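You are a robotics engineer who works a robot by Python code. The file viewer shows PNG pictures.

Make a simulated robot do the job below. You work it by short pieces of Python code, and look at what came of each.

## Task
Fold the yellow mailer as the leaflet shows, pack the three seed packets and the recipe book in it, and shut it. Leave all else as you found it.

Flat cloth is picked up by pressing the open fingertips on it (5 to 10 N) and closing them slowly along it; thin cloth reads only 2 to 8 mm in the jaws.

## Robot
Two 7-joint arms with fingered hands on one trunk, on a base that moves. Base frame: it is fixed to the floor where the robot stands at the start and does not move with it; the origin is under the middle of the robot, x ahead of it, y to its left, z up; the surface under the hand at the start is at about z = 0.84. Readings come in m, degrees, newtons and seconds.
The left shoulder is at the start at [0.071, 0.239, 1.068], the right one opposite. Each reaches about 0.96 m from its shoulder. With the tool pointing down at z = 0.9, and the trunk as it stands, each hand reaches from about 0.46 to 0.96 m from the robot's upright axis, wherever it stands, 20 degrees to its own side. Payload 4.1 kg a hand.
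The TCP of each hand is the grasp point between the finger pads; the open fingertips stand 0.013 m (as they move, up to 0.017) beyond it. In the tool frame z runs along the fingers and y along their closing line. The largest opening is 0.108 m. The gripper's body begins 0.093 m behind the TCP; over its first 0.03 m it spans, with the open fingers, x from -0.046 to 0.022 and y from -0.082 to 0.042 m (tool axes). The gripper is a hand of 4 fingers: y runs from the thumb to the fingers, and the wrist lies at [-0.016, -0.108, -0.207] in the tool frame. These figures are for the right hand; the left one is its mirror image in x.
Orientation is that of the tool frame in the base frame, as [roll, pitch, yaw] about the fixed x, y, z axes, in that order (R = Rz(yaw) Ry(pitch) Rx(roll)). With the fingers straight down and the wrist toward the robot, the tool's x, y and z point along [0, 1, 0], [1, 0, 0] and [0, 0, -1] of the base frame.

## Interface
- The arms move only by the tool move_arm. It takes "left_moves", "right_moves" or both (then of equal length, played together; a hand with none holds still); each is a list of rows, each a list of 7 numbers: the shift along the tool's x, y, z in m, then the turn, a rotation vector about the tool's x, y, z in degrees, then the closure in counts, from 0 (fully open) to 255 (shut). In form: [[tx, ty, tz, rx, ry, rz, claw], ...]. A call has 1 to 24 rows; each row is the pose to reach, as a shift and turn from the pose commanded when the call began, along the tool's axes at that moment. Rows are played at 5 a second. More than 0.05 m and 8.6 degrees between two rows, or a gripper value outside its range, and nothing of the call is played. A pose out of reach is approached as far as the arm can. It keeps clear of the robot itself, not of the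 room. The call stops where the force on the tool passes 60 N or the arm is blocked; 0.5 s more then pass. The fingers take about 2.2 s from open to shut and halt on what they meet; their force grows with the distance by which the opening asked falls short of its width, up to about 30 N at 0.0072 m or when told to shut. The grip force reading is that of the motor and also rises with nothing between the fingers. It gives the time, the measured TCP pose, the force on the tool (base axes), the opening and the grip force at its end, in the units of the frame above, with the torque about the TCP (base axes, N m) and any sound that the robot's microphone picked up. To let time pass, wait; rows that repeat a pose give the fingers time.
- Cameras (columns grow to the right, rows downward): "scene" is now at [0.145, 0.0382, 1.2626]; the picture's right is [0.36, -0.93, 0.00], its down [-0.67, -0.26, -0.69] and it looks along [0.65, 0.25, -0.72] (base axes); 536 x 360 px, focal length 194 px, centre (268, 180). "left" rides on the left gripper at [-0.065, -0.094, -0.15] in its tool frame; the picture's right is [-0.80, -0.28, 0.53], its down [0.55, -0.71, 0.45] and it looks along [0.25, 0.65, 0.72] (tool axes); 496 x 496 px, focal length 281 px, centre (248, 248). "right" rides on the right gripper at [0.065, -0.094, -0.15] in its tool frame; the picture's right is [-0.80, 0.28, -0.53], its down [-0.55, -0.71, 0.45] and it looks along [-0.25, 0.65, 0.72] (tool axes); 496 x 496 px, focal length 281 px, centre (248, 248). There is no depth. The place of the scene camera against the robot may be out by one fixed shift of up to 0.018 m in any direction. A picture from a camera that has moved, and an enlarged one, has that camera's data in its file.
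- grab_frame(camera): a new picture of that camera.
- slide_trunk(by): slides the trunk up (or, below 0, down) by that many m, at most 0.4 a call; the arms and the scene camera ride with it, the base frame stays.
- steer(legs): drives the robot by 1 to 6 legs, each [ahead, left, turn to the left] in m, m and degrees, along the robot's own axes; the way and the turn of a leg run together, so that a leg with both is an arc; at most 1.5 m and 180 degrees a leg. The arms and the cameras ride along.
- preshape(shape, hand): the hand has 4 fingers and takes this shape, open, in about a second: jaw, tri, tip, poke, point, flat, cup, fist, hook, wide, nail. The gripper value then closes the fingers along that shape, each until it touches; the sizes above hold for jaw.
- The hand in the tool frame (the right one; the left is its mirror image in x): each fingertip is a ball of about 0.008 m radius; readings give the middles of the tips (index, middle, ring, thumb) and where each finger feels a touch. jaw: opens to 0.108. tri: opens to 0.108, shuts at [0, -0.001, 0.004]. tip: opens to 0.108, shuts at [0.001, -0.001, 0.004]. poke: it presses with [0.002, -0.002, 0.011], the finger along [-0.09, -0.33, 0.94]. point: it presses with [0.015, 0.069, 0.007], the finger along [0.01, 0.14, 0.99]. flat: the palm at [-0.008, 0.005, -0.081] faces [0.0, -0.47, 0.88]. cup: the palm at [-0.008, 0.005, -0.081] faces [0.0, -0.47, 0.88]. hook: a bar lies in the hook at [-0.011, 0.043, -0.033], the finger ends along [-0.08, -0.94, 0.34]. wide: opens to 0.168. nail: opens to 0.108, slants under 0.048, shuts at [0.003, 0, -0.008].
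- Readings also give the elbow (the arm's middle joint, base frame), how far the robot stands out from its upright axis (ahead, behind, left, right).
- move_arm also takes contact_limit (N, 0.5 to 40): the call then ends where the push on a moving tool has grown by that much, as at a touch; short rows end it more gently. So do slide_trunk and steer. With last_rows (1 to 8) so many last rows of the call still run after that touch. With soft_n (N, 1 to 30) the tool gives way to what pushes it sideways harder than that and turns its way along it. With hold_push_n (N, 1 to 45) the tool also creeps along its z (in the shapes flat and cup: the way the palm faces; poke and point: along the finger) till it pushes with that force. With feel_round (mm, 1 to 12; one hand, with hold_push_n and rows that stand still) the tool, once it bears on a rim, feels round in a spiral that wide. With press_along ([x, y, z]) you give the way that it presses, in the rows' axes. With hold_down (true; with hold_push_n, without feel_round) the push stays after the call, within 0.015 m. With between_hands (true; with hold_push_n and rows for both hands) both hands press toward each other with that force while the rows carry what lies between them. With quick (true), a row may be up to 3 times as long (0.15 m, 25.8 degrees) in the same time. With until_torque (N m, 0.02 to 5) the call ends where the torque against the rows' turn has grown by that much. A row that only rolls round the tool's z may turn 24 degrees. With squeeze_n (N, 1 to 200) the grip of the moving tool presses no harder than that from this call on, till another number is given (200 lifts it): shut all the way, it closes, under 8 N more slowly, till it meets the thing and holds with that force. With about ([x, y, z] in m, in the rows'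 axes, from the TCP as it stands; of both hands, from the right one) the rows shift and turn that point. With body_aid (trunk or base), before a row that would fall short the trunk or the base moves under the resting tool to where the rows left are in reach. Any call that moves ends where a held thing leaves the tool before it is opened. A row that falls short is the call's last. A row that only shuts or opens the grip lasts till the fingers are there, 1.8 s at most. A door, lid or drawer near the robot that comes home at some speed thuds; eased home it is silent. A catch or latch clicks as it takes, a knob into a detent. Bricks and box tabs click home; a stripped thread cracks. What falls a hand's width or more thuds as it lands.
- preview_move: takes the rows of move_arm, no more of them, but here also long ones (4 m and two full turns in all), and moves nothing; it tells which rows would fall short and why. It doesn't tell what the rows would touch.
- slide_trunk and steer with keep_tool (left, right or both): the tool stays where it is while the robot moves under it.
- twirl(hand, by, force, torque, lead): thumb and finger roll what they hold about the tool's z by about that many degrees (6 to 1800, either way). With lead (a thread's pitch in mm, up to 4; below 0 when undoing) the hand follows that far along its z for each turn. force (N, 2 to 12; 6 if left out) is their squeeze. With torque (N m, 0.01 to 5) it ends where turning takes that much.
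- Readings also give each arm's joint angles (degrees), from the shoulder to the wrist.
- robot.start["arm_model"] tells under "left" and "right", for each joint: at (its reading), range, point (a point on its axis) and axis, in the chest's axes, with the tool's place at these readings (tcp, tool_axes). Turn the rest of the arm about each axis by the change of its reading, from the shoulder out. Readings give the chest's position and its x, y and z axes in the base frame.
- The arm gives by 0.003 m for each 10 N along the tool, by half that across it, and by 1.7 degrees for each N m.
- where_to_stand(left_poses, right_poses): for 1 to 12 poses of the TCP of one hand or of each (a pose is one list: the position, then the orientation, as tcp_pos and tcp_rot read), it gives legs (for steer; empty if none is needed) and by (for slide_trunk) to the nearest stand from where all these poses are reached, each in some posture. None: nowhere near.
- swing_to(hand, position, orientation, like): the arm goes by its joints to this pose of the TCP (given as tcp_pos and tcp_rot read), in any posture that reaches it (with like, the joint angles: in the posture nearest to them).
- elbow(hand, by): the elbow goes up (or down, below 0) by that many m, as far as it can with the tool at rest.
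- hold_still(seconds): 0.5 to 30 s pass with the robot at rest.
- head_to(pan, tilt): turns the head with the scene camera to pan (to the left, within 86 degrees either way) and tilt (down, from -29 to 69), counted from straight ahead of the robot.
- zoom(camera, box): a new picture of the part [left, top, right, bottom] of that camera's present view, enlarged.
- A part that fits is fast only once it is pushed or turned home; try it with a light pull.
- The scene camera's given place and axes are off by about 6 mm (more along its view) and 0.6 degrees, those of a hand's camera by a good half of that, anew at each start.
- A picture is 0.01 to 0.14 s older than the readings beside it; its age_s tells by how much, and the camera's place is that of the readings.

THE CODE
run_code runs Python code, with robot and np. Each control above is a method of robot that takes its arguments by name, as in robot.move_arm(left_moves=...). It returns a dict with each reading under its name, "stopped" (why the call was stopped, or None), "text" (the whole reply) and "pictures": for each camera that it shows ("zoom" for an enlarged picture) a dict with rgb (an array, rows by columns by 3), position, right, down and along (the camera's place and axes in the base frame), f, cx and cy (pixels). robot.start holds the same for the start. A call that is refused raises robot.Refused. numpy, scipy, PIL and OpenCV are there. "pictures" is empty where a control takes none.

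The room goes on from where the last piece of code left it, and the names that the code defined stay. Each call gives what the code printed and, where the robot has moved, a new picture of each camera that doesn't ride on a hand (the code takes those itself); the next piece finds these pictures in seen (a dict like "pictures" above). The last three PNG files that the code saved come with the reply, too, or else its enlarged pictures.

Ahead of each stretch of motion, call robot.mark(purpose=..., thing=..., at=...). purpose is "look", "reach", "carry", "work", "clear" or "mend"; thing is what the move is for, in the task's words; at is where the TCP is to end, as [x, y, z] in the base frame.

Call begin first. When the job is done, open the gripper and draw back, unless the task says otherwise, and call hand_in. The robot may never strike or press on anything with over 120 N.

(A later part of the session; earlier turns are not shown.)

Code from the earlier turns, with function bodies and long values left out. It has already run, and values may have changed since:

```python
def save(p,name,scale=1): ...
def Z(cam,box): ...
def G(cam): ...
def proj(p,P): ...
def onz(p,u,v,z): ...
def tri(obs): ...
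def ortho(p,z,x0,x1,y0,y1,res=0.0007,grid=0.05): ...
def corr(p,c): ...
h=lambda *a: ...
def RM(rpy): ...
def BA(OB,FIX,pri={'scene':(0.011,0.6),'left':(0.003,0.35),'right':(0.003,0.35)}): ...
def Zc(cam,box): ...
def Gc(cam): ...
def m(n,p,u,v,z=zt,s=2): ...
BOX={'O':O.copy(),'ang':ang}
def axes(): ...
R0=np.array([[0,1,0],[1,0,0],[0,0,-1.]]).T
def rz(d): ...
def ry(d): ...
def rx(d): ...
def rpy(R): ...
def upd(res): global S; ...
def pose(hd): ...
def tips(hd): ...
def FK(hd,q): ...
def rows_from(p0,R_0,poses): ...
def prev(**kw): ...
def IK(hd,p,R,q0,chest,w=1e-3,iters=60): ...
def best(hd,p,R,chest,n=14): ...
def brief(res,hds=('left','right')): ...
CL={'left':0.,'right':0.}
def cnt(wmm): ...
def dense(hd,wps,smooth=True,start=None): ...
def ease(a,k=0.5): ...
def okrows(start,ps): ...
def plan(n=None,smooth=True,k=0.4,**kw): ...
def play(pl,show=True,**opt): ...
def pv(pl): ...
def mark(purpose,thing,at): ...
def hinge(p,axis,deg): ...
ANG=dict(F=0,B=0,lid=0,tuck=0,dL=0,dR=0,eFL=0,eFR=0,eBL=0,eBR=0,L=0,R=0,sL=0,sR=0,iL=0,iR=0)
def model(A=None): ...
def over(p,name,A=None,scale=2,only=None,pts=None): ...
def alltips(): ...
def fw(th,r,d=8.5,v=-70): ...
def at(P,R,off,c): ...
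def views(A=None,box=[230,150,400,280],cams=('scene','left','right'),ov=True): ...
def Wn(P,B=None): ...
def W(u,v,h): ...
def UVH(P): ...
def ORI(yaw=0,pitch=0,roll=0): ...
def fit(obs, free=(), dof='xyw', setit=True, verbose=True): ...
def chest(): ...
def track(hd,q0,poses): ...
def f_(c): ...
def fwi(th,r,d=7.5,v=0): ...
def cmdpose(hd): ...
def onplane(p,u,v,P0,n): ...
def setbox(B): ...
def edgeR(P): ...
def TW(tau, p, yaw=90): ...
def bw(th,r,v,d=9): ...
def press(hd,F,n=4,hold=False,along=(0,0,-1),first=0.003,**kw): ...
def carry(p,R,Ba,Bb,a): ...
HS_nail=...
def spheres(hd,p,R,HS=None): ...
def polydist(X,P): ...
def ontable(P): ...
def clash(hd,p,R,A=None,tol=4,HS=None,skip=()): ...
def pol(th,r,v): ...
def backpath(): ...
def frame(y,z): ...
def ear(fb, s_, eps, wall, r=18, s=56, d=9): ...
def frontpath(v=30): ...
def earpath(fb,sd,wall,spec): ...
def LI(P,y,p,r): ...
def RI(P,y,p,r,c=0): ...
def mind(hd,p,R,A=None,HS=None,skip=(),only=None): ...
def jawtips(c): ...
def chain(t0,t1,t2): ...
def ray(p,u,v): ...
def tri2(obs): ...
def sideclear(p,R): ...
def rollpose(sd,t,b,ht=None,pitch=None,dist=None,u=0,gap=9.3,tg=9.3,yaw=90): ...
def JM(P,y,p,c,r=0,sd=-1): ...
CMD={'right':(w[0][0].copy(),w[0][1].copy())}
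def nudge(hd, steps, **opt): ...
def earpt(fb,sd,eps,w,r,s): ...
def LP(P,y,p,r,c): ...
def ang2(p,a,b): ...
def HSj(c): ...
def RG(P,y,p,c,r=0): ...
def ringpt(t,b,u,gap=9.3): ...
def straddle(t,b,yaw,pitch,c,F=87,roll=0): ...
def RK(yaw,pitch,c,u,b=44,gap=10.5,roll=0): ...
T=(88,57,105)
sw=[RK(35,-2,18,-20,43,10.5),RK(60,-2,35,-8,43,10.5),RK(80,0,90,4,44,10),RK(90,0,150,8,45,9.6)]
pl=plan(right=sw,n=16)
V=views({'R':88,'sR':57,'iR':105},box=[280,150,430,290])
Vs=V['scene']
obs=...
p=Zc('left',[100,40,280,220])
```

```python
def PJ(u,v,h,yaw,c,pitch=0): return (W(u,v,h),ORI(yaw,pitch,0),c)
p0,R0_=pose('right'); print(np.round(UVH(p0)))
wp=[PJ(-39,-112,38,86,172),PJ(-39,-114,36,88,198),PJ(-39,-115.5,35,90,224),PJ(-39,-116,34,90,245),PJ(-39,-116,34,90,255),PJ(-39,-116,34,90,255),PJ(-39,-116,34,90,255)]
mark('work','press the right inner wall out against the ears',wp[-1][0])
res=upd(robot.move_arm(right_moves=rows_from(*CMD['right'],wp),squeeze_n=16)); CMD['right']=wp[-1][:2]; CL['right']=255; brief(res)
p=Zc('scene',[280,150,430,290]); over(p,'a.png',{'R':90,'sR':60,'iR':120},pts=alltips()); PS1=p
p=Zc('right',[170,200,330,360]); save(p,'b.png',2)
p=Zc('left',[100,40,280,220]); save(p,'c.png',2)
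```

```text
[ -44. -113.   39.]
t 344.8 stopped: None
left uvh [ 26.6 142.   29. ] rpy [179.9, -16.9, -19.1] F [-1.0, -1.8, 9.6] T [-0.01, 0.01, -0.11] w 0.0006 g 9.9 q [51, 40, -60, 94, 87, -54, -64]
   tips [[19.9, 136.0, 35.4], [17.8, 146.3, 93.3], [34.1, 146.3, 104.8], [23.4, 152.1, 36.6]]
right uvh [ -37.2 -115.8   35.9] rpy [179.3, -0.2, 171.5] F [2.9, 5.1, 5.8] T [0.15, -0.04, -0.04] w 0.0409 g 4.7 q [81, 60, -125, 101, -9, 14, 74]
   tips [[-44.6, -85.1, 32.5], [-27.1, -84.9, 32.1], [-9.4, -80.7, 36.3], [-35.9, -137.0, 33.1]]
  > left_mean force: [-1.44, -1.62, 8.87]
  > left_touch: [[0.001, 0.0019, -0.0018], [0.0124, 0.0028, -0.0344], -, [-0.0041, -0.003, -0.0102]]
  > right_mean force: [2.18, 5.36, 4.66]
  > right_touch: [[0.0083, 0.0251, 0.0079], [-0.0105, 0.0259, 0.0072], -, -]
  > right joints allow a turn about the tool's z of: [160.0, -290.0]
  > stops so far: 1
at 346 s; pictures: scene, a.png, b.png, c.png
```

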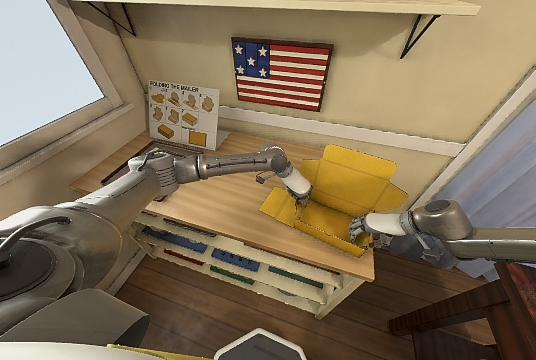

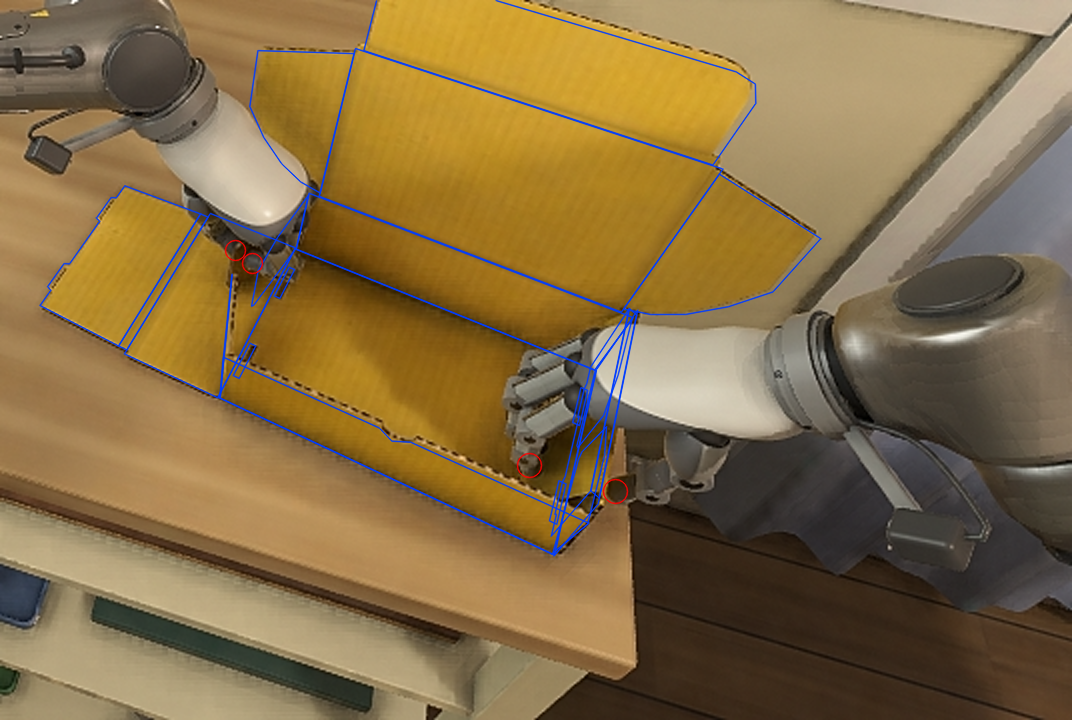

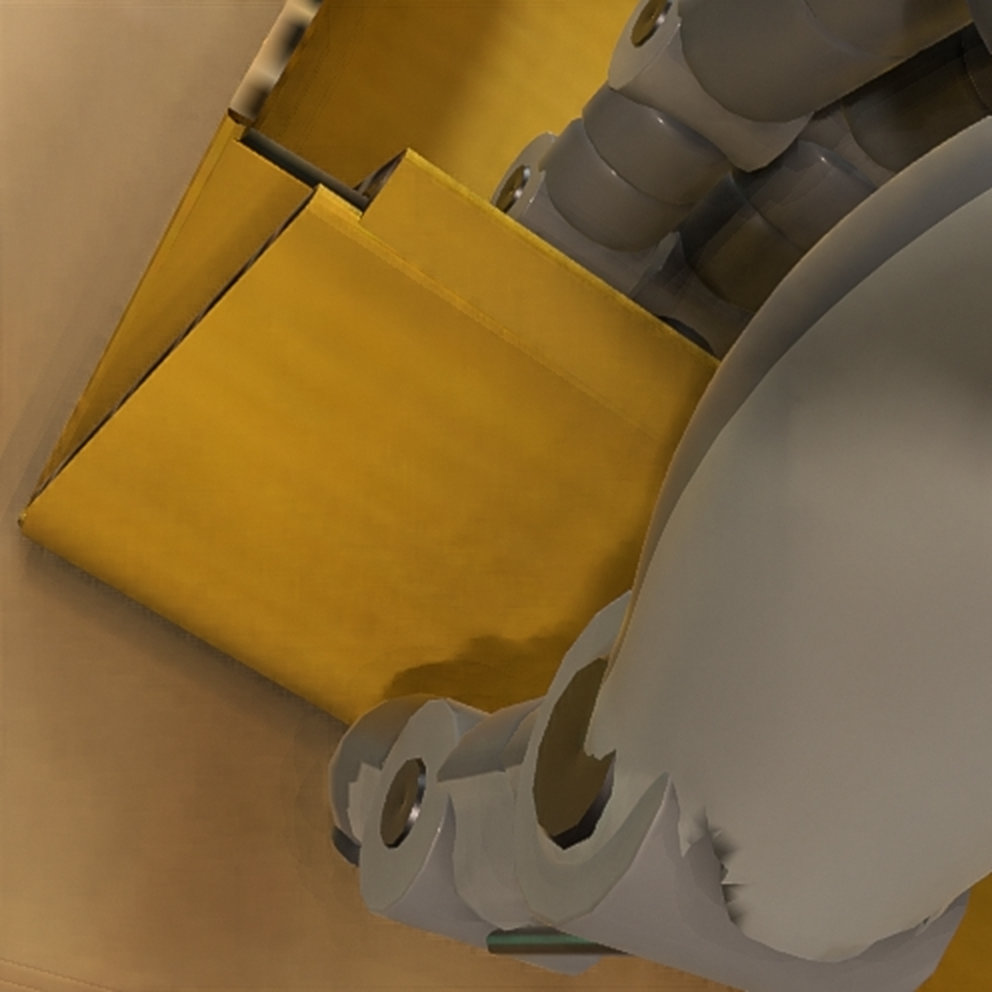

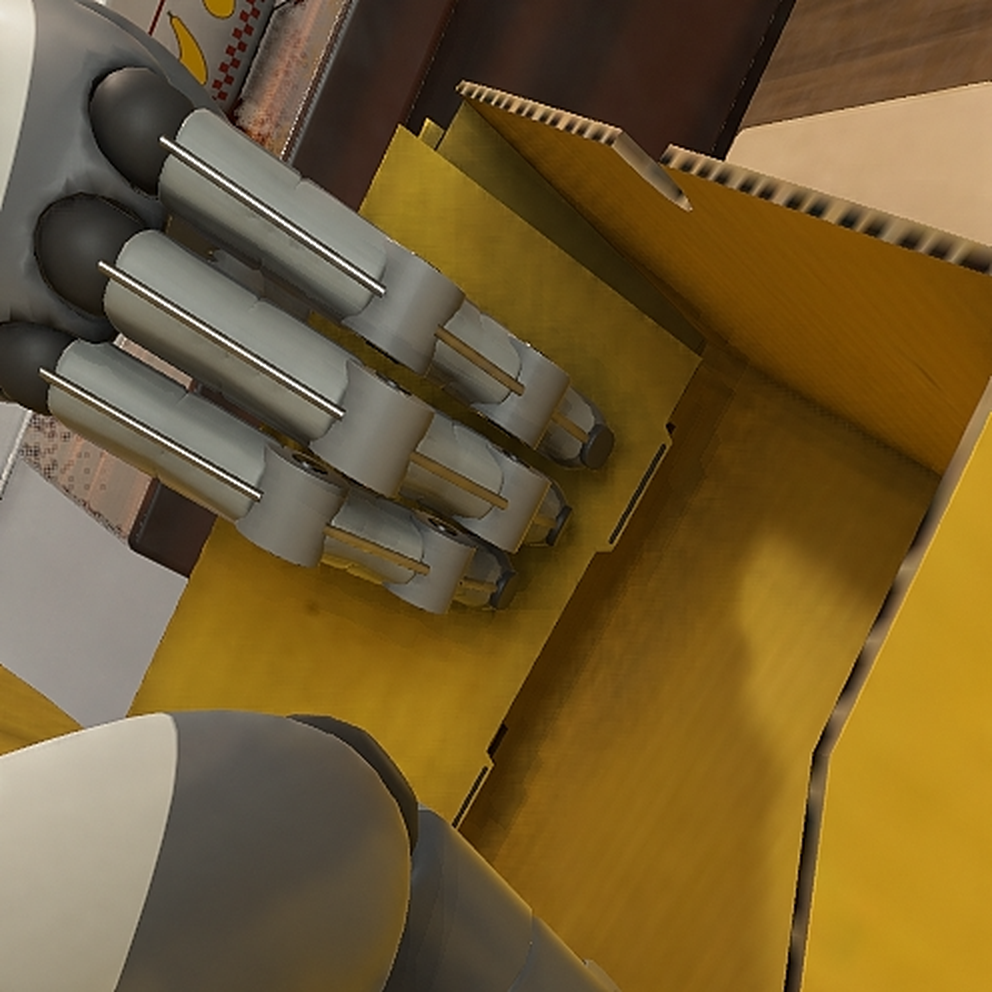

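```python
mark('work','press the right inner wall out against the ears',CMD['right'][0])
res=nudge('right',[(1,4,1),(1,7,1)])
res=upd(robot.move_arm(right_moves=[[0,0,0,0,0,0,255]]*6,soft_n=3,squeeze_n=22)); brief(res)
p=Zc('scene',[280,150,430,290]); over(p,'a.png',{'R':90,'sR':60,'iR':120},pts=alltips()); PS1=p
p=Zc('right',[170,200,330,360]); save(p,'b.png',2)
p=Zc('left',[100,40,280,220]); save(p,'c.png',2)
```

```text
t 347.0 stopped: None
right uvh [ -36.9 -110.6   34.8] rpy [179.5, -0.4, 171.6] F [0.3, 3.5, 0.7] T [0.08, 0.02, 0.0] w 0.0385 g 5.4 q [81, 59, -126, 101, -9, 13, 74]
   tips [[-45.0, -84.3, 31.1], [-26.8, -83.5, 30.9], [-10.2, -80.9, 34.7], [-35.6, -131.0, 32.8]]
  > left_touch: [[0.0004, 0.0024, -0.0027], [0.0132, 0.0023, -0.0336], -, [-0.0043, -0.0029, -0.0091]]
  > right_touch: [[0.0079, 0.0207, 0.0065], [-0.0096, 0.0216, 0.0058], -, -]
  > right joints allow a turn about the tool's z of: [160.0, -290.0]
  > stops so far: 1
t 348.8 stopped: None
left uvh [ 26.5 141.7  28.8] rpy [179.9, -16.9, -19.1] F [-0.7, -1.0, 8.7] T [0.0, -0.03, -0.1] w 0.0006 g 10.2 q [51, 40, -60, 94, 87, -54, -64]
   tips [[19.8, 135.7, 35.2], [17.6, 145.9, 93.1], [34.0, 146.0, 104.6], [23.3, 151.8, 36.4]]
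right uvh [ -36.8 -110.6   34.7] rpy [179.6, -0.4, 171.5] F [1.4, 1.4, 0.4] T [0.0, -0.02, 0.01] w 0.0282 g 13.4 q [81, 59, -126, 101, -9, 13, 74]
   tips [[-45.2, -89.5, 29.7], [-27.3, -87.5, 30.3], [-8.9, -85.3, 35.4], [-36.6, -126.9, 33.1]]
  > left_mean force: [-1.98, -0.94, 8.86]
  > left_touch: [[0.0009, 0.0021, -0.0023], [0.0137, 0.0028, -0.0332], -, [-0.0042, -0.0033, -0.0093]]
  > right_mean force: [1.32, 2.87, 1.02]
  > right_touch: [[0.0081, 0.0167, 0.0064], [-0.0099, 0.0164, 0.0061], -, [-0.0002, -0.0094, 0.0016]]
  > right joints allow a turn about the tool's z of: [160.0, -290.0]
  > stops so far: 1
at 349 s; pictures: scene, a.png, b.png, c.png
```

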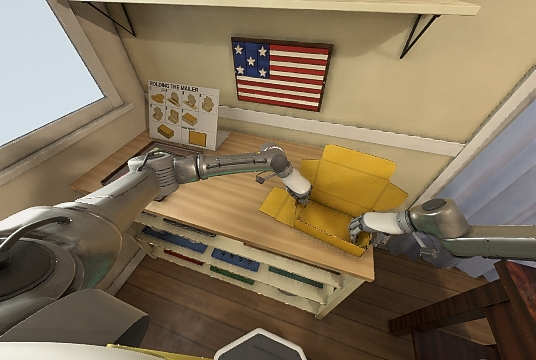

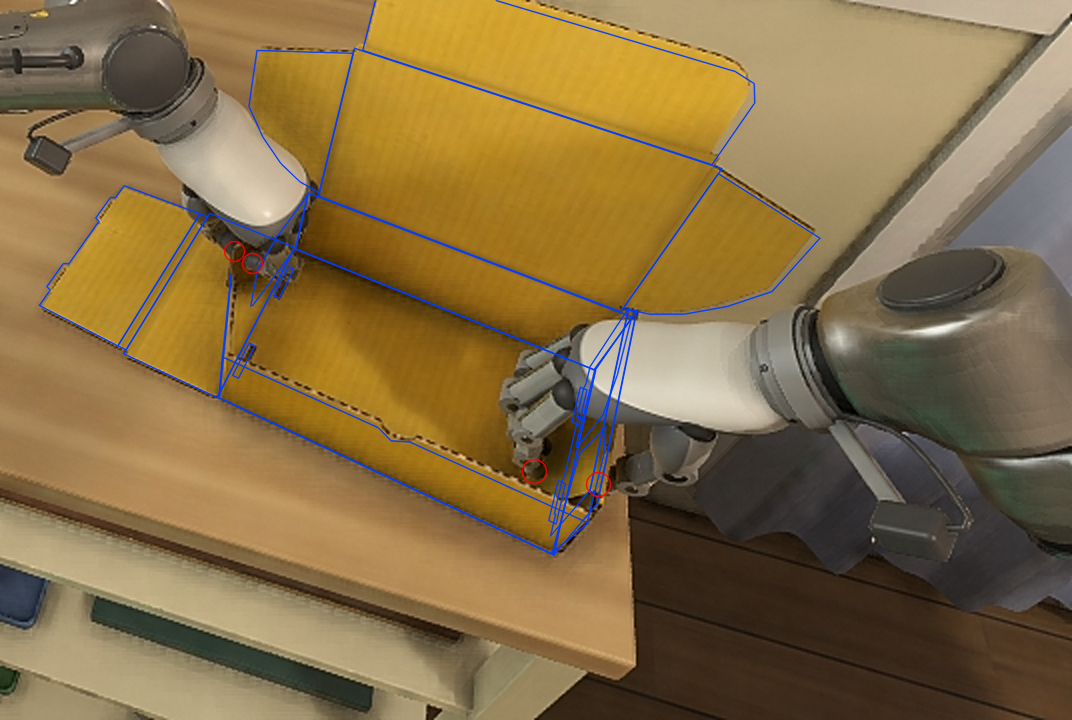

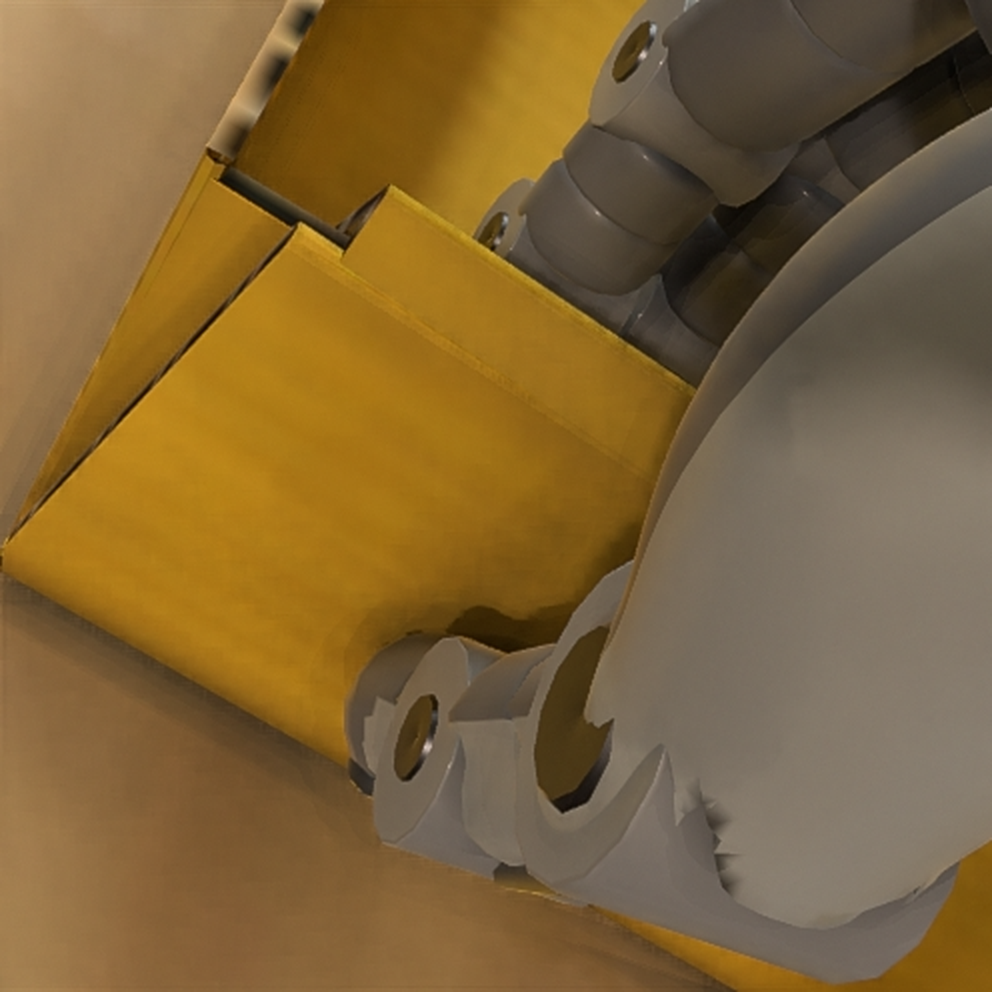

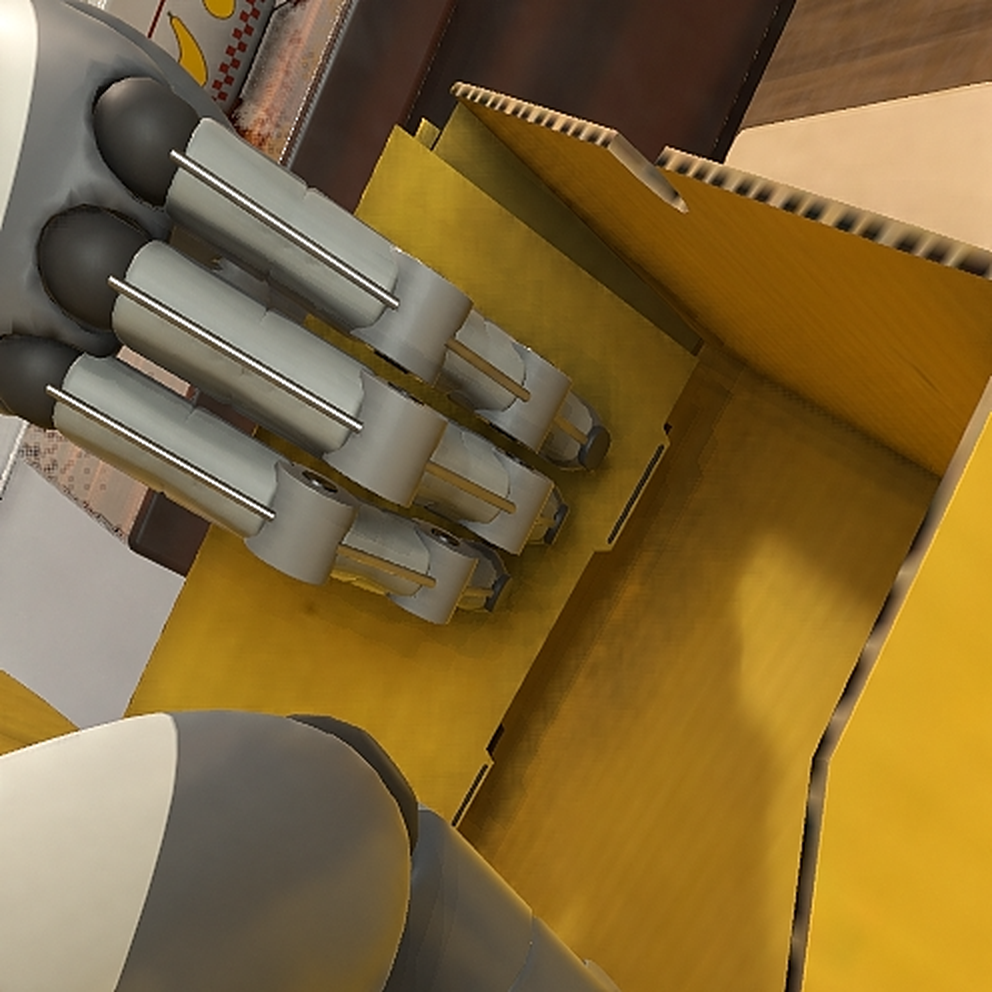

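```python
res=upd(robot.move_arm(right_moves=[[0,0,0,0,0,0,255]]*6,soft_n=3,squeeze_n=30)); brief(res,('right',))
p=Zc('scene',[345,215,385,255]); over(p,'a.png',{'R':90,'sR':30,'iR':135}); PS1=p
p=Zc('right',[170,200,330,360]); save(p,'b.png',2)
p=Zc('left',[100,40,280,220]); save(p,'c.png',2)
```

```text
t 350.4 stopped: None
right uvh [ -38.4 -110.3   35.4] rpy [179.8, -0.3, 171.4] F [-0.6, -2.0, 1.6] T [-0.01, 0.04, 0.07] w 0.0206 g 26.4 q [81, 59, -126, 101, -9, 13, 74]
   tips [[-46.1, -92.1, 31.2], [-28.5, -91.4, 30.8], [-10.7, -91.5, 35.7], [-39.0, -124.7, 33.8]]
  > left_mean force: [-2.03, -0.49, 8.68]
  > left_touch: [[0.0003, 0.0022, -0.0015], [0.0133, 0.0033, -0.0341], -, [-0.0035, -0.0036, -0.0103]]
  > right_mean force: [0.25, -0.71, 0.32]
  > right_touch: [[0.0086, 0.0136, 0.0056], [-0.009, 0.0136, 0.0053], [-0.0281, 0.0126, 0.0007], [-0.0003, -0.0074, 0.0023]]
  > right joints allow a turn about the tool's z of: [160.0, -290.0]
  > stops so far: 1
at 350 s; pictures: scene, a.png, b.png, c.png
```

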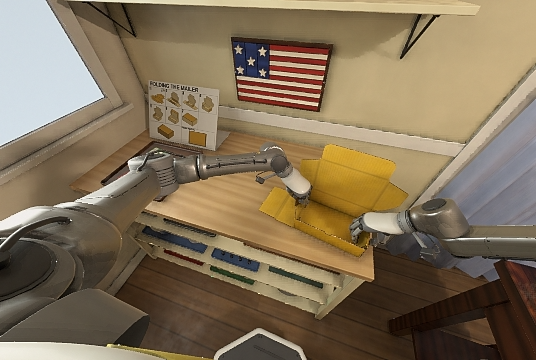

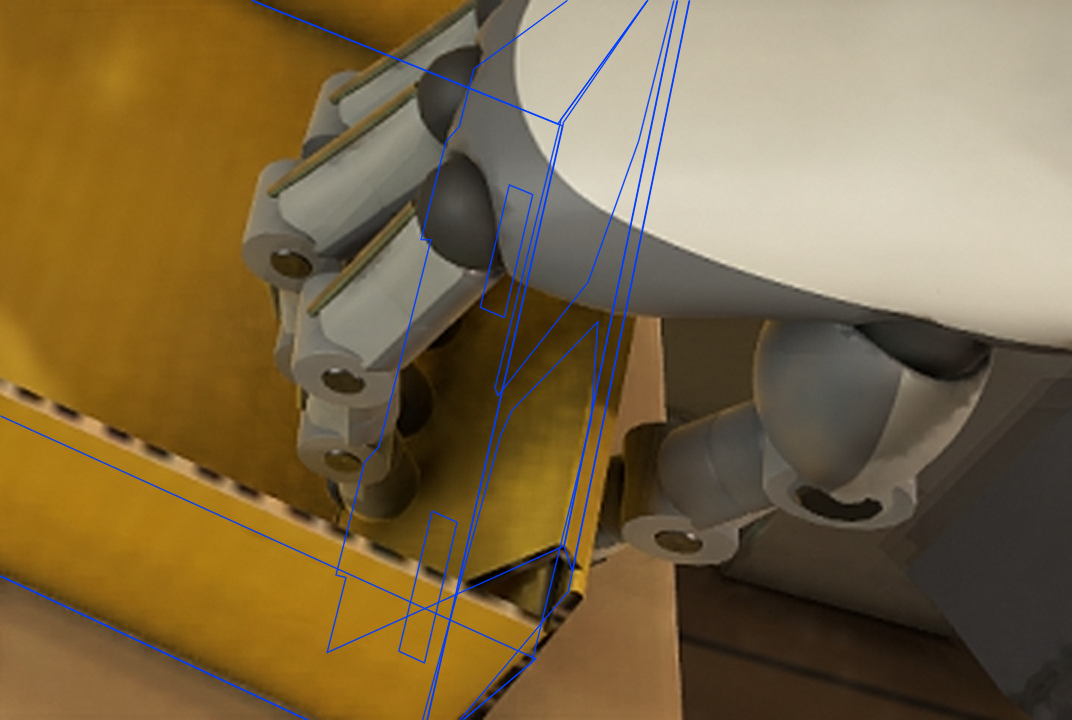

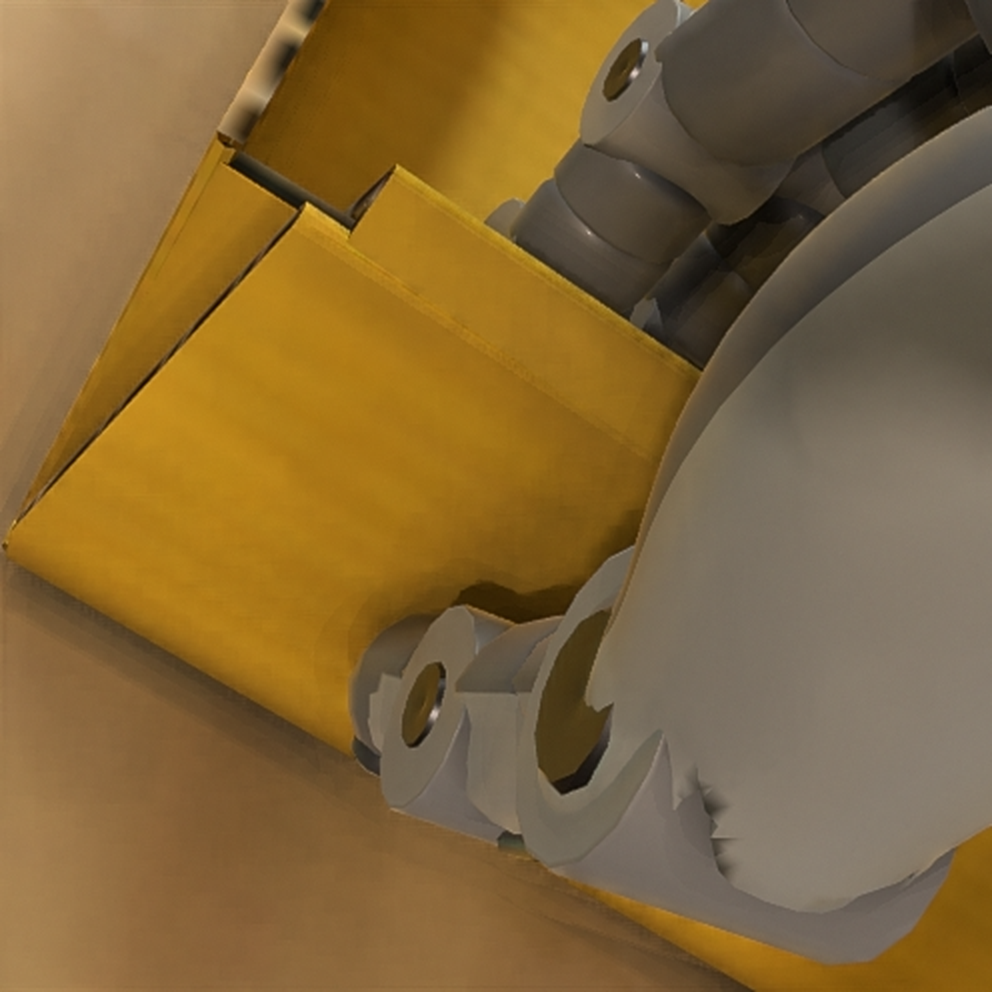

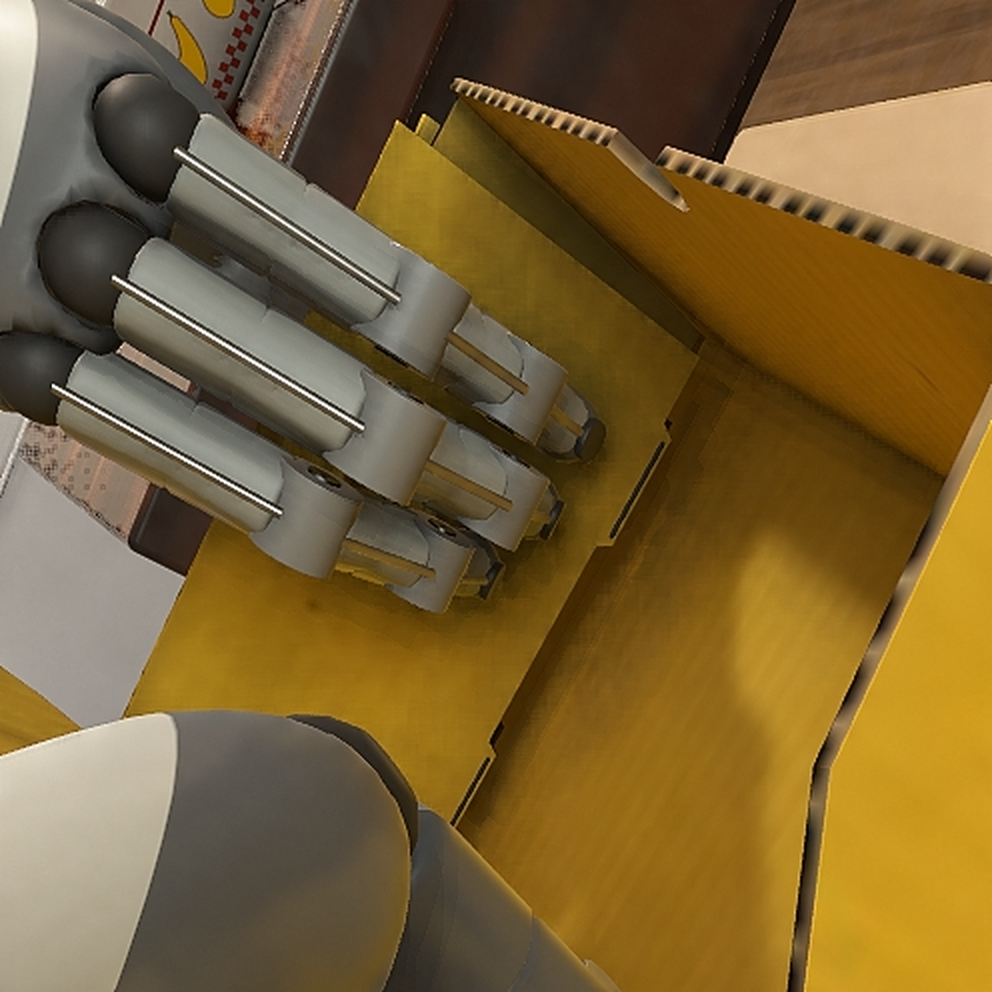

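```python
CMD['right']=pose('right'); ANG.update(F=83.5,R=90,sR=40,iR=125,eBL=64)
pc,Rc=CMD['left']
up=[(pc+BOX['R']@np.array(d)/1000,Rc,c) for d,c in (((2,0,6),255),((5,0,12),255),((6,0,14),225),((6,0,16),200),((6,0,20),cnt(34)))]
mark('clear','back left ear of the mailer',up[-1][0])
res=upd(robot.move_arm(left_moves=rows_from(pc,Rc,up))); CL['left']=cnt(34); brief(res,('left',))
ANG['B']=84.5
c=cnt(34)
wl=[LP(W(28,142,98),-98,0,16,c),LP(W(-40,120,112),-94,0,15,c),LP(W(-104,76,98),-90,0,15,c),LP(W(-106,70,55),-90,0,15,c)]
pl=plan(left=wl,n=13)
for q,Q,c_ in pl['left']: print(np.round(UVH(q)),clash('left',q,Q,HS=HS_nail,skip=('thtip','ixtip','thIP','ixDIP')))
mark('reach','front wall of the mailer',pl['left'][-1][0])
res=play(pl); CMD['left']=pl['left'][-1][:2]; brief(res,('right',))
V=views(box=[280,150,430,290])
```

```text
t 352.7 stopped: None
left uvh [ 30.7 142.1  45.6] rpy [-180.0, -16.7, -18.9] F [0.4, -0.1, -0.1] T [0.0, -0.01, -0.02] w 0.0346 g 0.0 q [52, 41, -59, 95, 87, -55, -63]
   tips [[23.1, 117.7, 53.1], [25.3, 147.0, 97.6], [40.4, 149.2, 110.6], [34.5, 167.9, 54.4]]
  > right_touch: [[0.007, 0.0137, 0.0052], [-0.0105, 0.0135, 0.0061], [-0.0273, 0.0119, 0.0017], [-0.0003, -0.007, 0.0009]]
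  > left joints allow a turn about the tool's z of: [210.0, -140.0]
  > stops so far: 1
[ 31. 142.  62.] []
[ 32. 142.  79.] []
[ 32. 141.  91.] []
[ 23. 139.  97.] []
[  0. 132. 102.] []
[-27. 123. 105.] []
[-49. 113. 104.] []
[-72.  99. 102.] []
[-91.  85.  97.] []
[-100.   76.   91.] []
[-101.   73.   81.] []
[-102.   71.   64.] []
[-102.   70.   48.] []
t 355.8 stopped: None
left uvh [-100.7   70.    46.8] rpy [-180.0, -15.1, -8.2] F [1.1, 0.1, 1.0] T [-0.01, 0.01, -0.03] w 0.0346 g 0.1 q [41, 42, -65, 123, 53, -55, -22]
   tips [[-103.4, 44.6, 54.3], [-105.5, 73.8, 99.0], [-90.7, 78.7, 111.6], [-101.5, 96.0, 55.6]]
  > right_touch: [[0.0094, 0.0141, 0.0052], [-0.0098, 0.0129, 0.0045], [-0.027, 0.0109, 0.0011], [0.0, -0.0068, 0.0008]]
  > left joints allow a turn about the tool's z of: [250.0, -120.0]
  > stops so far: 1
t 355.8 stopped: None
right uvh [ -37.2 -109.7   34.5] rpy [179.7, -0.3, 171.4] F [0.7, 0.3, 0.1] T [-0.01, -0.01, -0.02] w 0.0183 g 30.2 q [81, 59, -126, 101, -9, 13, 74]
   tips [[-44.9, -91.6, 29.8], [-26.3, -91.1, 31.5], [-8.8, -93.8, 36.0], [-38.0, -122.0, 34.2]]
  > right_touch: [[0.0094, 0.0141, 0.0052], [-0.0098, 0.0129, 0.0045], [-0.027, 0.0109, 0.0011], [0.0, -0.0068, 0.0008]]
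  > left joints allow a turn about the tool's z of: [250.0, -120.0]
  > stops so far: 1
at 356 s; pictures: scene, a.png, b.png, c.png
```

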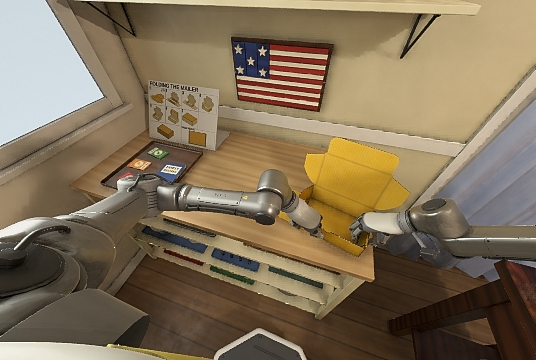

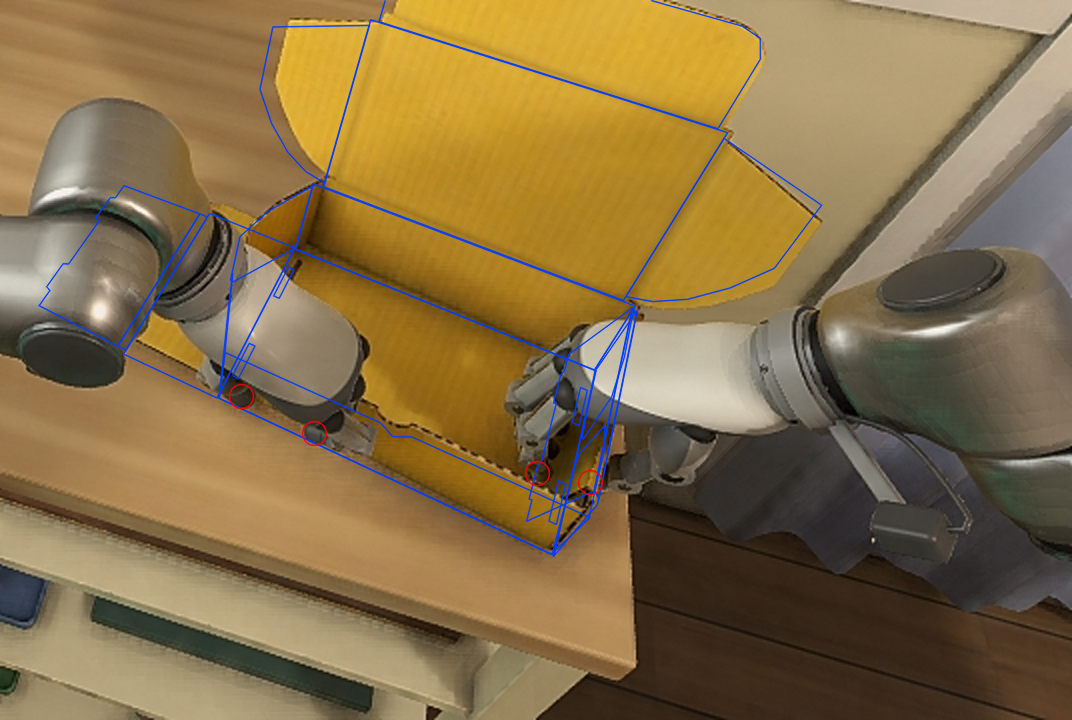

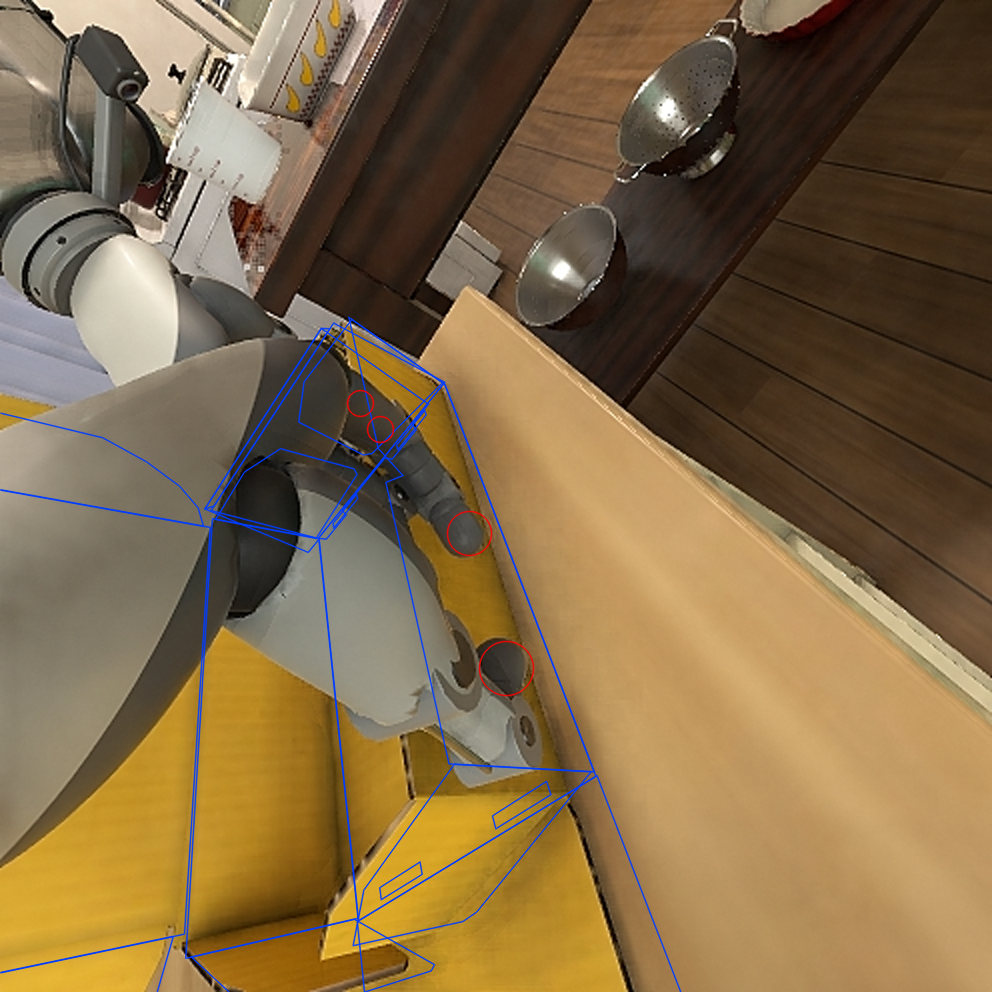

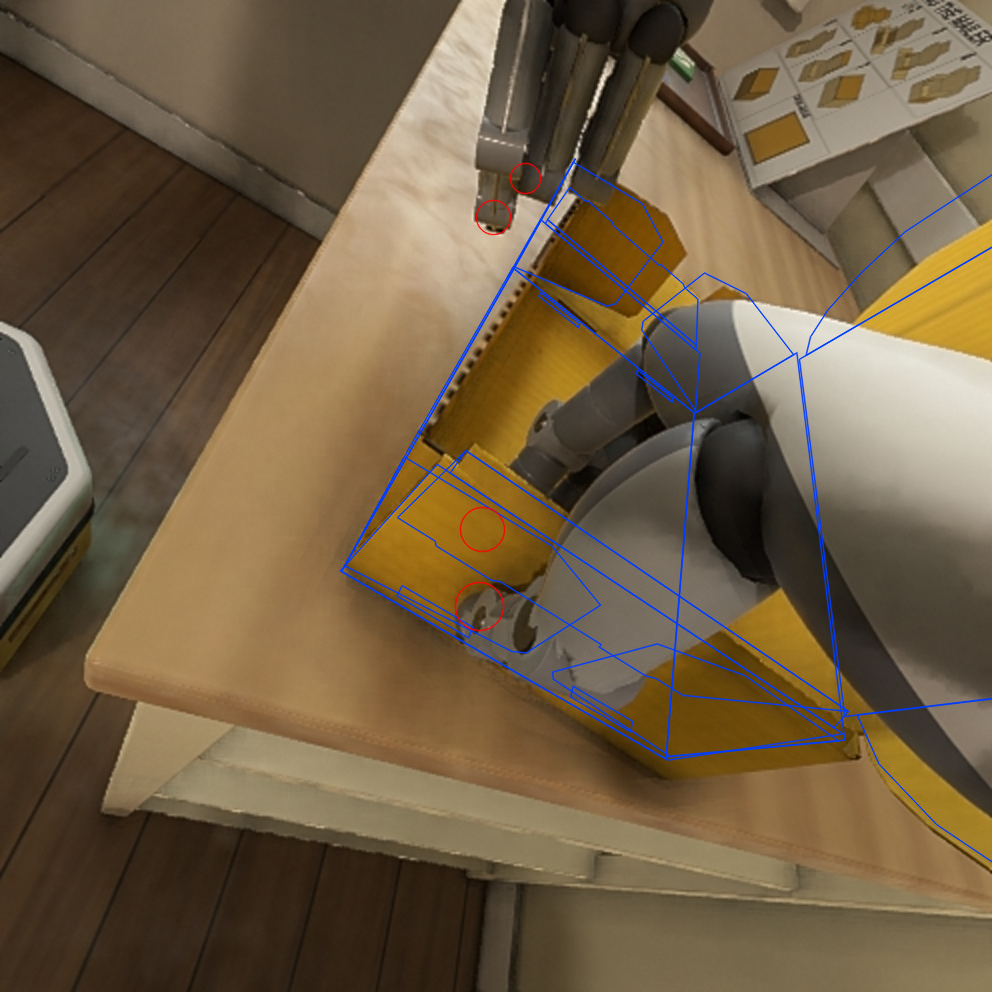

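```python
Vs=V['scene']
obs=[(Vs,731,131,'lid',1),(Vs,821,220,'dR',5),(Vs,289,19,'dL',5),(Vs,556,553,'base',0),(Vs,577,508,'F',1),(Vs,413,425,'F',2),(Vs,326,178,'eBL',5),(Vs,307,249,'base',2),(Vs,219,203,'L',2)]
fit(obs,free=('F','B','dR'),dof='xyw')
print(np.round(UVH(tips('right')),1),np.round(UVH(tips('left')),1))
c=cnt(34)
wl=[LP(W(-104,20,55),-86,0,16,c),LP(W(-102,-24,55),-83,0,17,c)]
pl=plan(left=wl,n=6)
mark('reach','front wall of the mailer',pl['left'][-1][0])
res=play(pl); CMD['left']=pl['left'][-1][:2]
mark('work','push the front wall upright',CMD['left'][0]+BOX['R']@[0.014,0,0])
res=nudge('left',[(4,0,0),(7,0,0),(9,0,0),(11,0,0),(13,0,0),(15,0,0)],contact_limit=9); brief(res,('right',))
p=Zc('scene',[335,205,395,265]); over(p,'a.png'); PS1=p
p=Zc('right',[170,200,330,360]); save(p,'b.png',2)
p=Gc('left'); save(p,'c.png',2)
```

```text
O [ 0.5956 -0.0704  0.8415] rpy [  0.       0.     -10.4371] {'F': np.float64(85.8), 'B': np.float64(83.3), 'dR': np.float64(15.1)} res [ 5.  4.  3.  6. 10.  1.  4.  8.  2.]
[[ -47.2  -92.9   29.8]
 [ -28.6  -91.8   31.5]
 [ -11.   -93.8   36. ]
 [ -39.2 -123.    34.2]] [[-110.6   41.    54.3]
 [-113.7   70.1   99. ]
 [ -99.1   75.6  111.6]
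 [-110.6   92.5   55.6]]
t 357.6 stopped: None
left uvh [-100.   -24.7   48.8] rpy [-179.7, -16.7, -3.7] F [0.1, 0.2, -0.3] T [-0.01, 0.03, 0.03] w 0.0346 g 0.1 q [42, 28, -67, 118, 39, -62, -10]
   tips [[-99.9, -50.3, 56.1], [-106.5, -21.9, 100.8], [-92.7, -15.4, 113.9], [-104.0, 1.0, 57.7]]
  > right_touch: [[0.0088, 0.013, 0.005], [-0.0099, 0.0135, 0.005], [-0.0271, 0.011, 0.0018], [0.0003, -0.0071, 0.0006]]
  > left joints allow a turn about the tool's z of: [240.0, -90.0]
  > stops so far: 1
t 359.6 stopped: stopped in row 6 (left hand): the force on the tool changed by as much as was asked; the commanded pose now lies on the row's line, as far along as the tool got
left uvh [-86.7 -23.6  49.8] rpy [-180.0, -16.8, -4.0] F [-3.9, 2.8, 0.5] T [-0.08, -0.12, -0.14] w 0.0339 g 0.1 q [43, 28, -67, 116, 41, -60, -12]
   tips [[-86.8, -49.5, 56.6], [-93.4, -20.5, 101.8], [-79.6, -14.0, 114.8], [-90.6, 2.2, 58.6]]
  > left_touch: [[0.0072, 0.0405, -0.015], -, -, -]
  > right_touch: [[0.0086, 0.0126, 0.0049], [-0.01, 0.0121, 0.0051], [-0.0276, 0.0094, 0.0009], [0.0004, -0.0062, 0.001]]
  > left joints allow a turn about the tool's z of: [240.0, -90.0]
  > stops so far: 1
  > stopped in row 6 (left hand): the force on the tool changed by as much as was asked; the commanded pose now lies on the row's line, as far along as the tool got
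t 359.6 stopped: stopped in row 6 (left hand): the force on the tool changed by as much as was asked; the commanded pose now lies on the row's line, as far along as the tool got
right uvh [ -33.8 -113.5   35.1] rpy [179.7, 0.0, 170.6] F [3.7, -2.3, 0.8] T [0.01, -0.05, -0.14] w 0.0182 g 30.2 q [81, 59, -126, 101, -8, 13, 74]
   tips [[-41.9, -95.7, 30.4], [-24.1, -95.9, 31.1], [-5.8, -99.0, 36.9], [-34.3, -125.9, 34.8]]
  > left_touch: [[0.0072, 0.0405, -0.015], -, -, -]
  > right_touch: [[0.0086, 0.0126, 0.0049], [-0.01, 0.0121, 0.0051], [-0.0276, 0.0094, 0.0009], [0.0004, -0.0062, 0.001]]
  > left joints allow a turn about the tool's z of: [240.0, -90.0]
  > stops so far: 1
  > stopped in row 6 (left hand): the force on the tool changed by as much as was asked; the commanded pose now lies on the row's line, as far along as the tool got
at 360 s; pictures: scene, a.png, b.png, c.png
```

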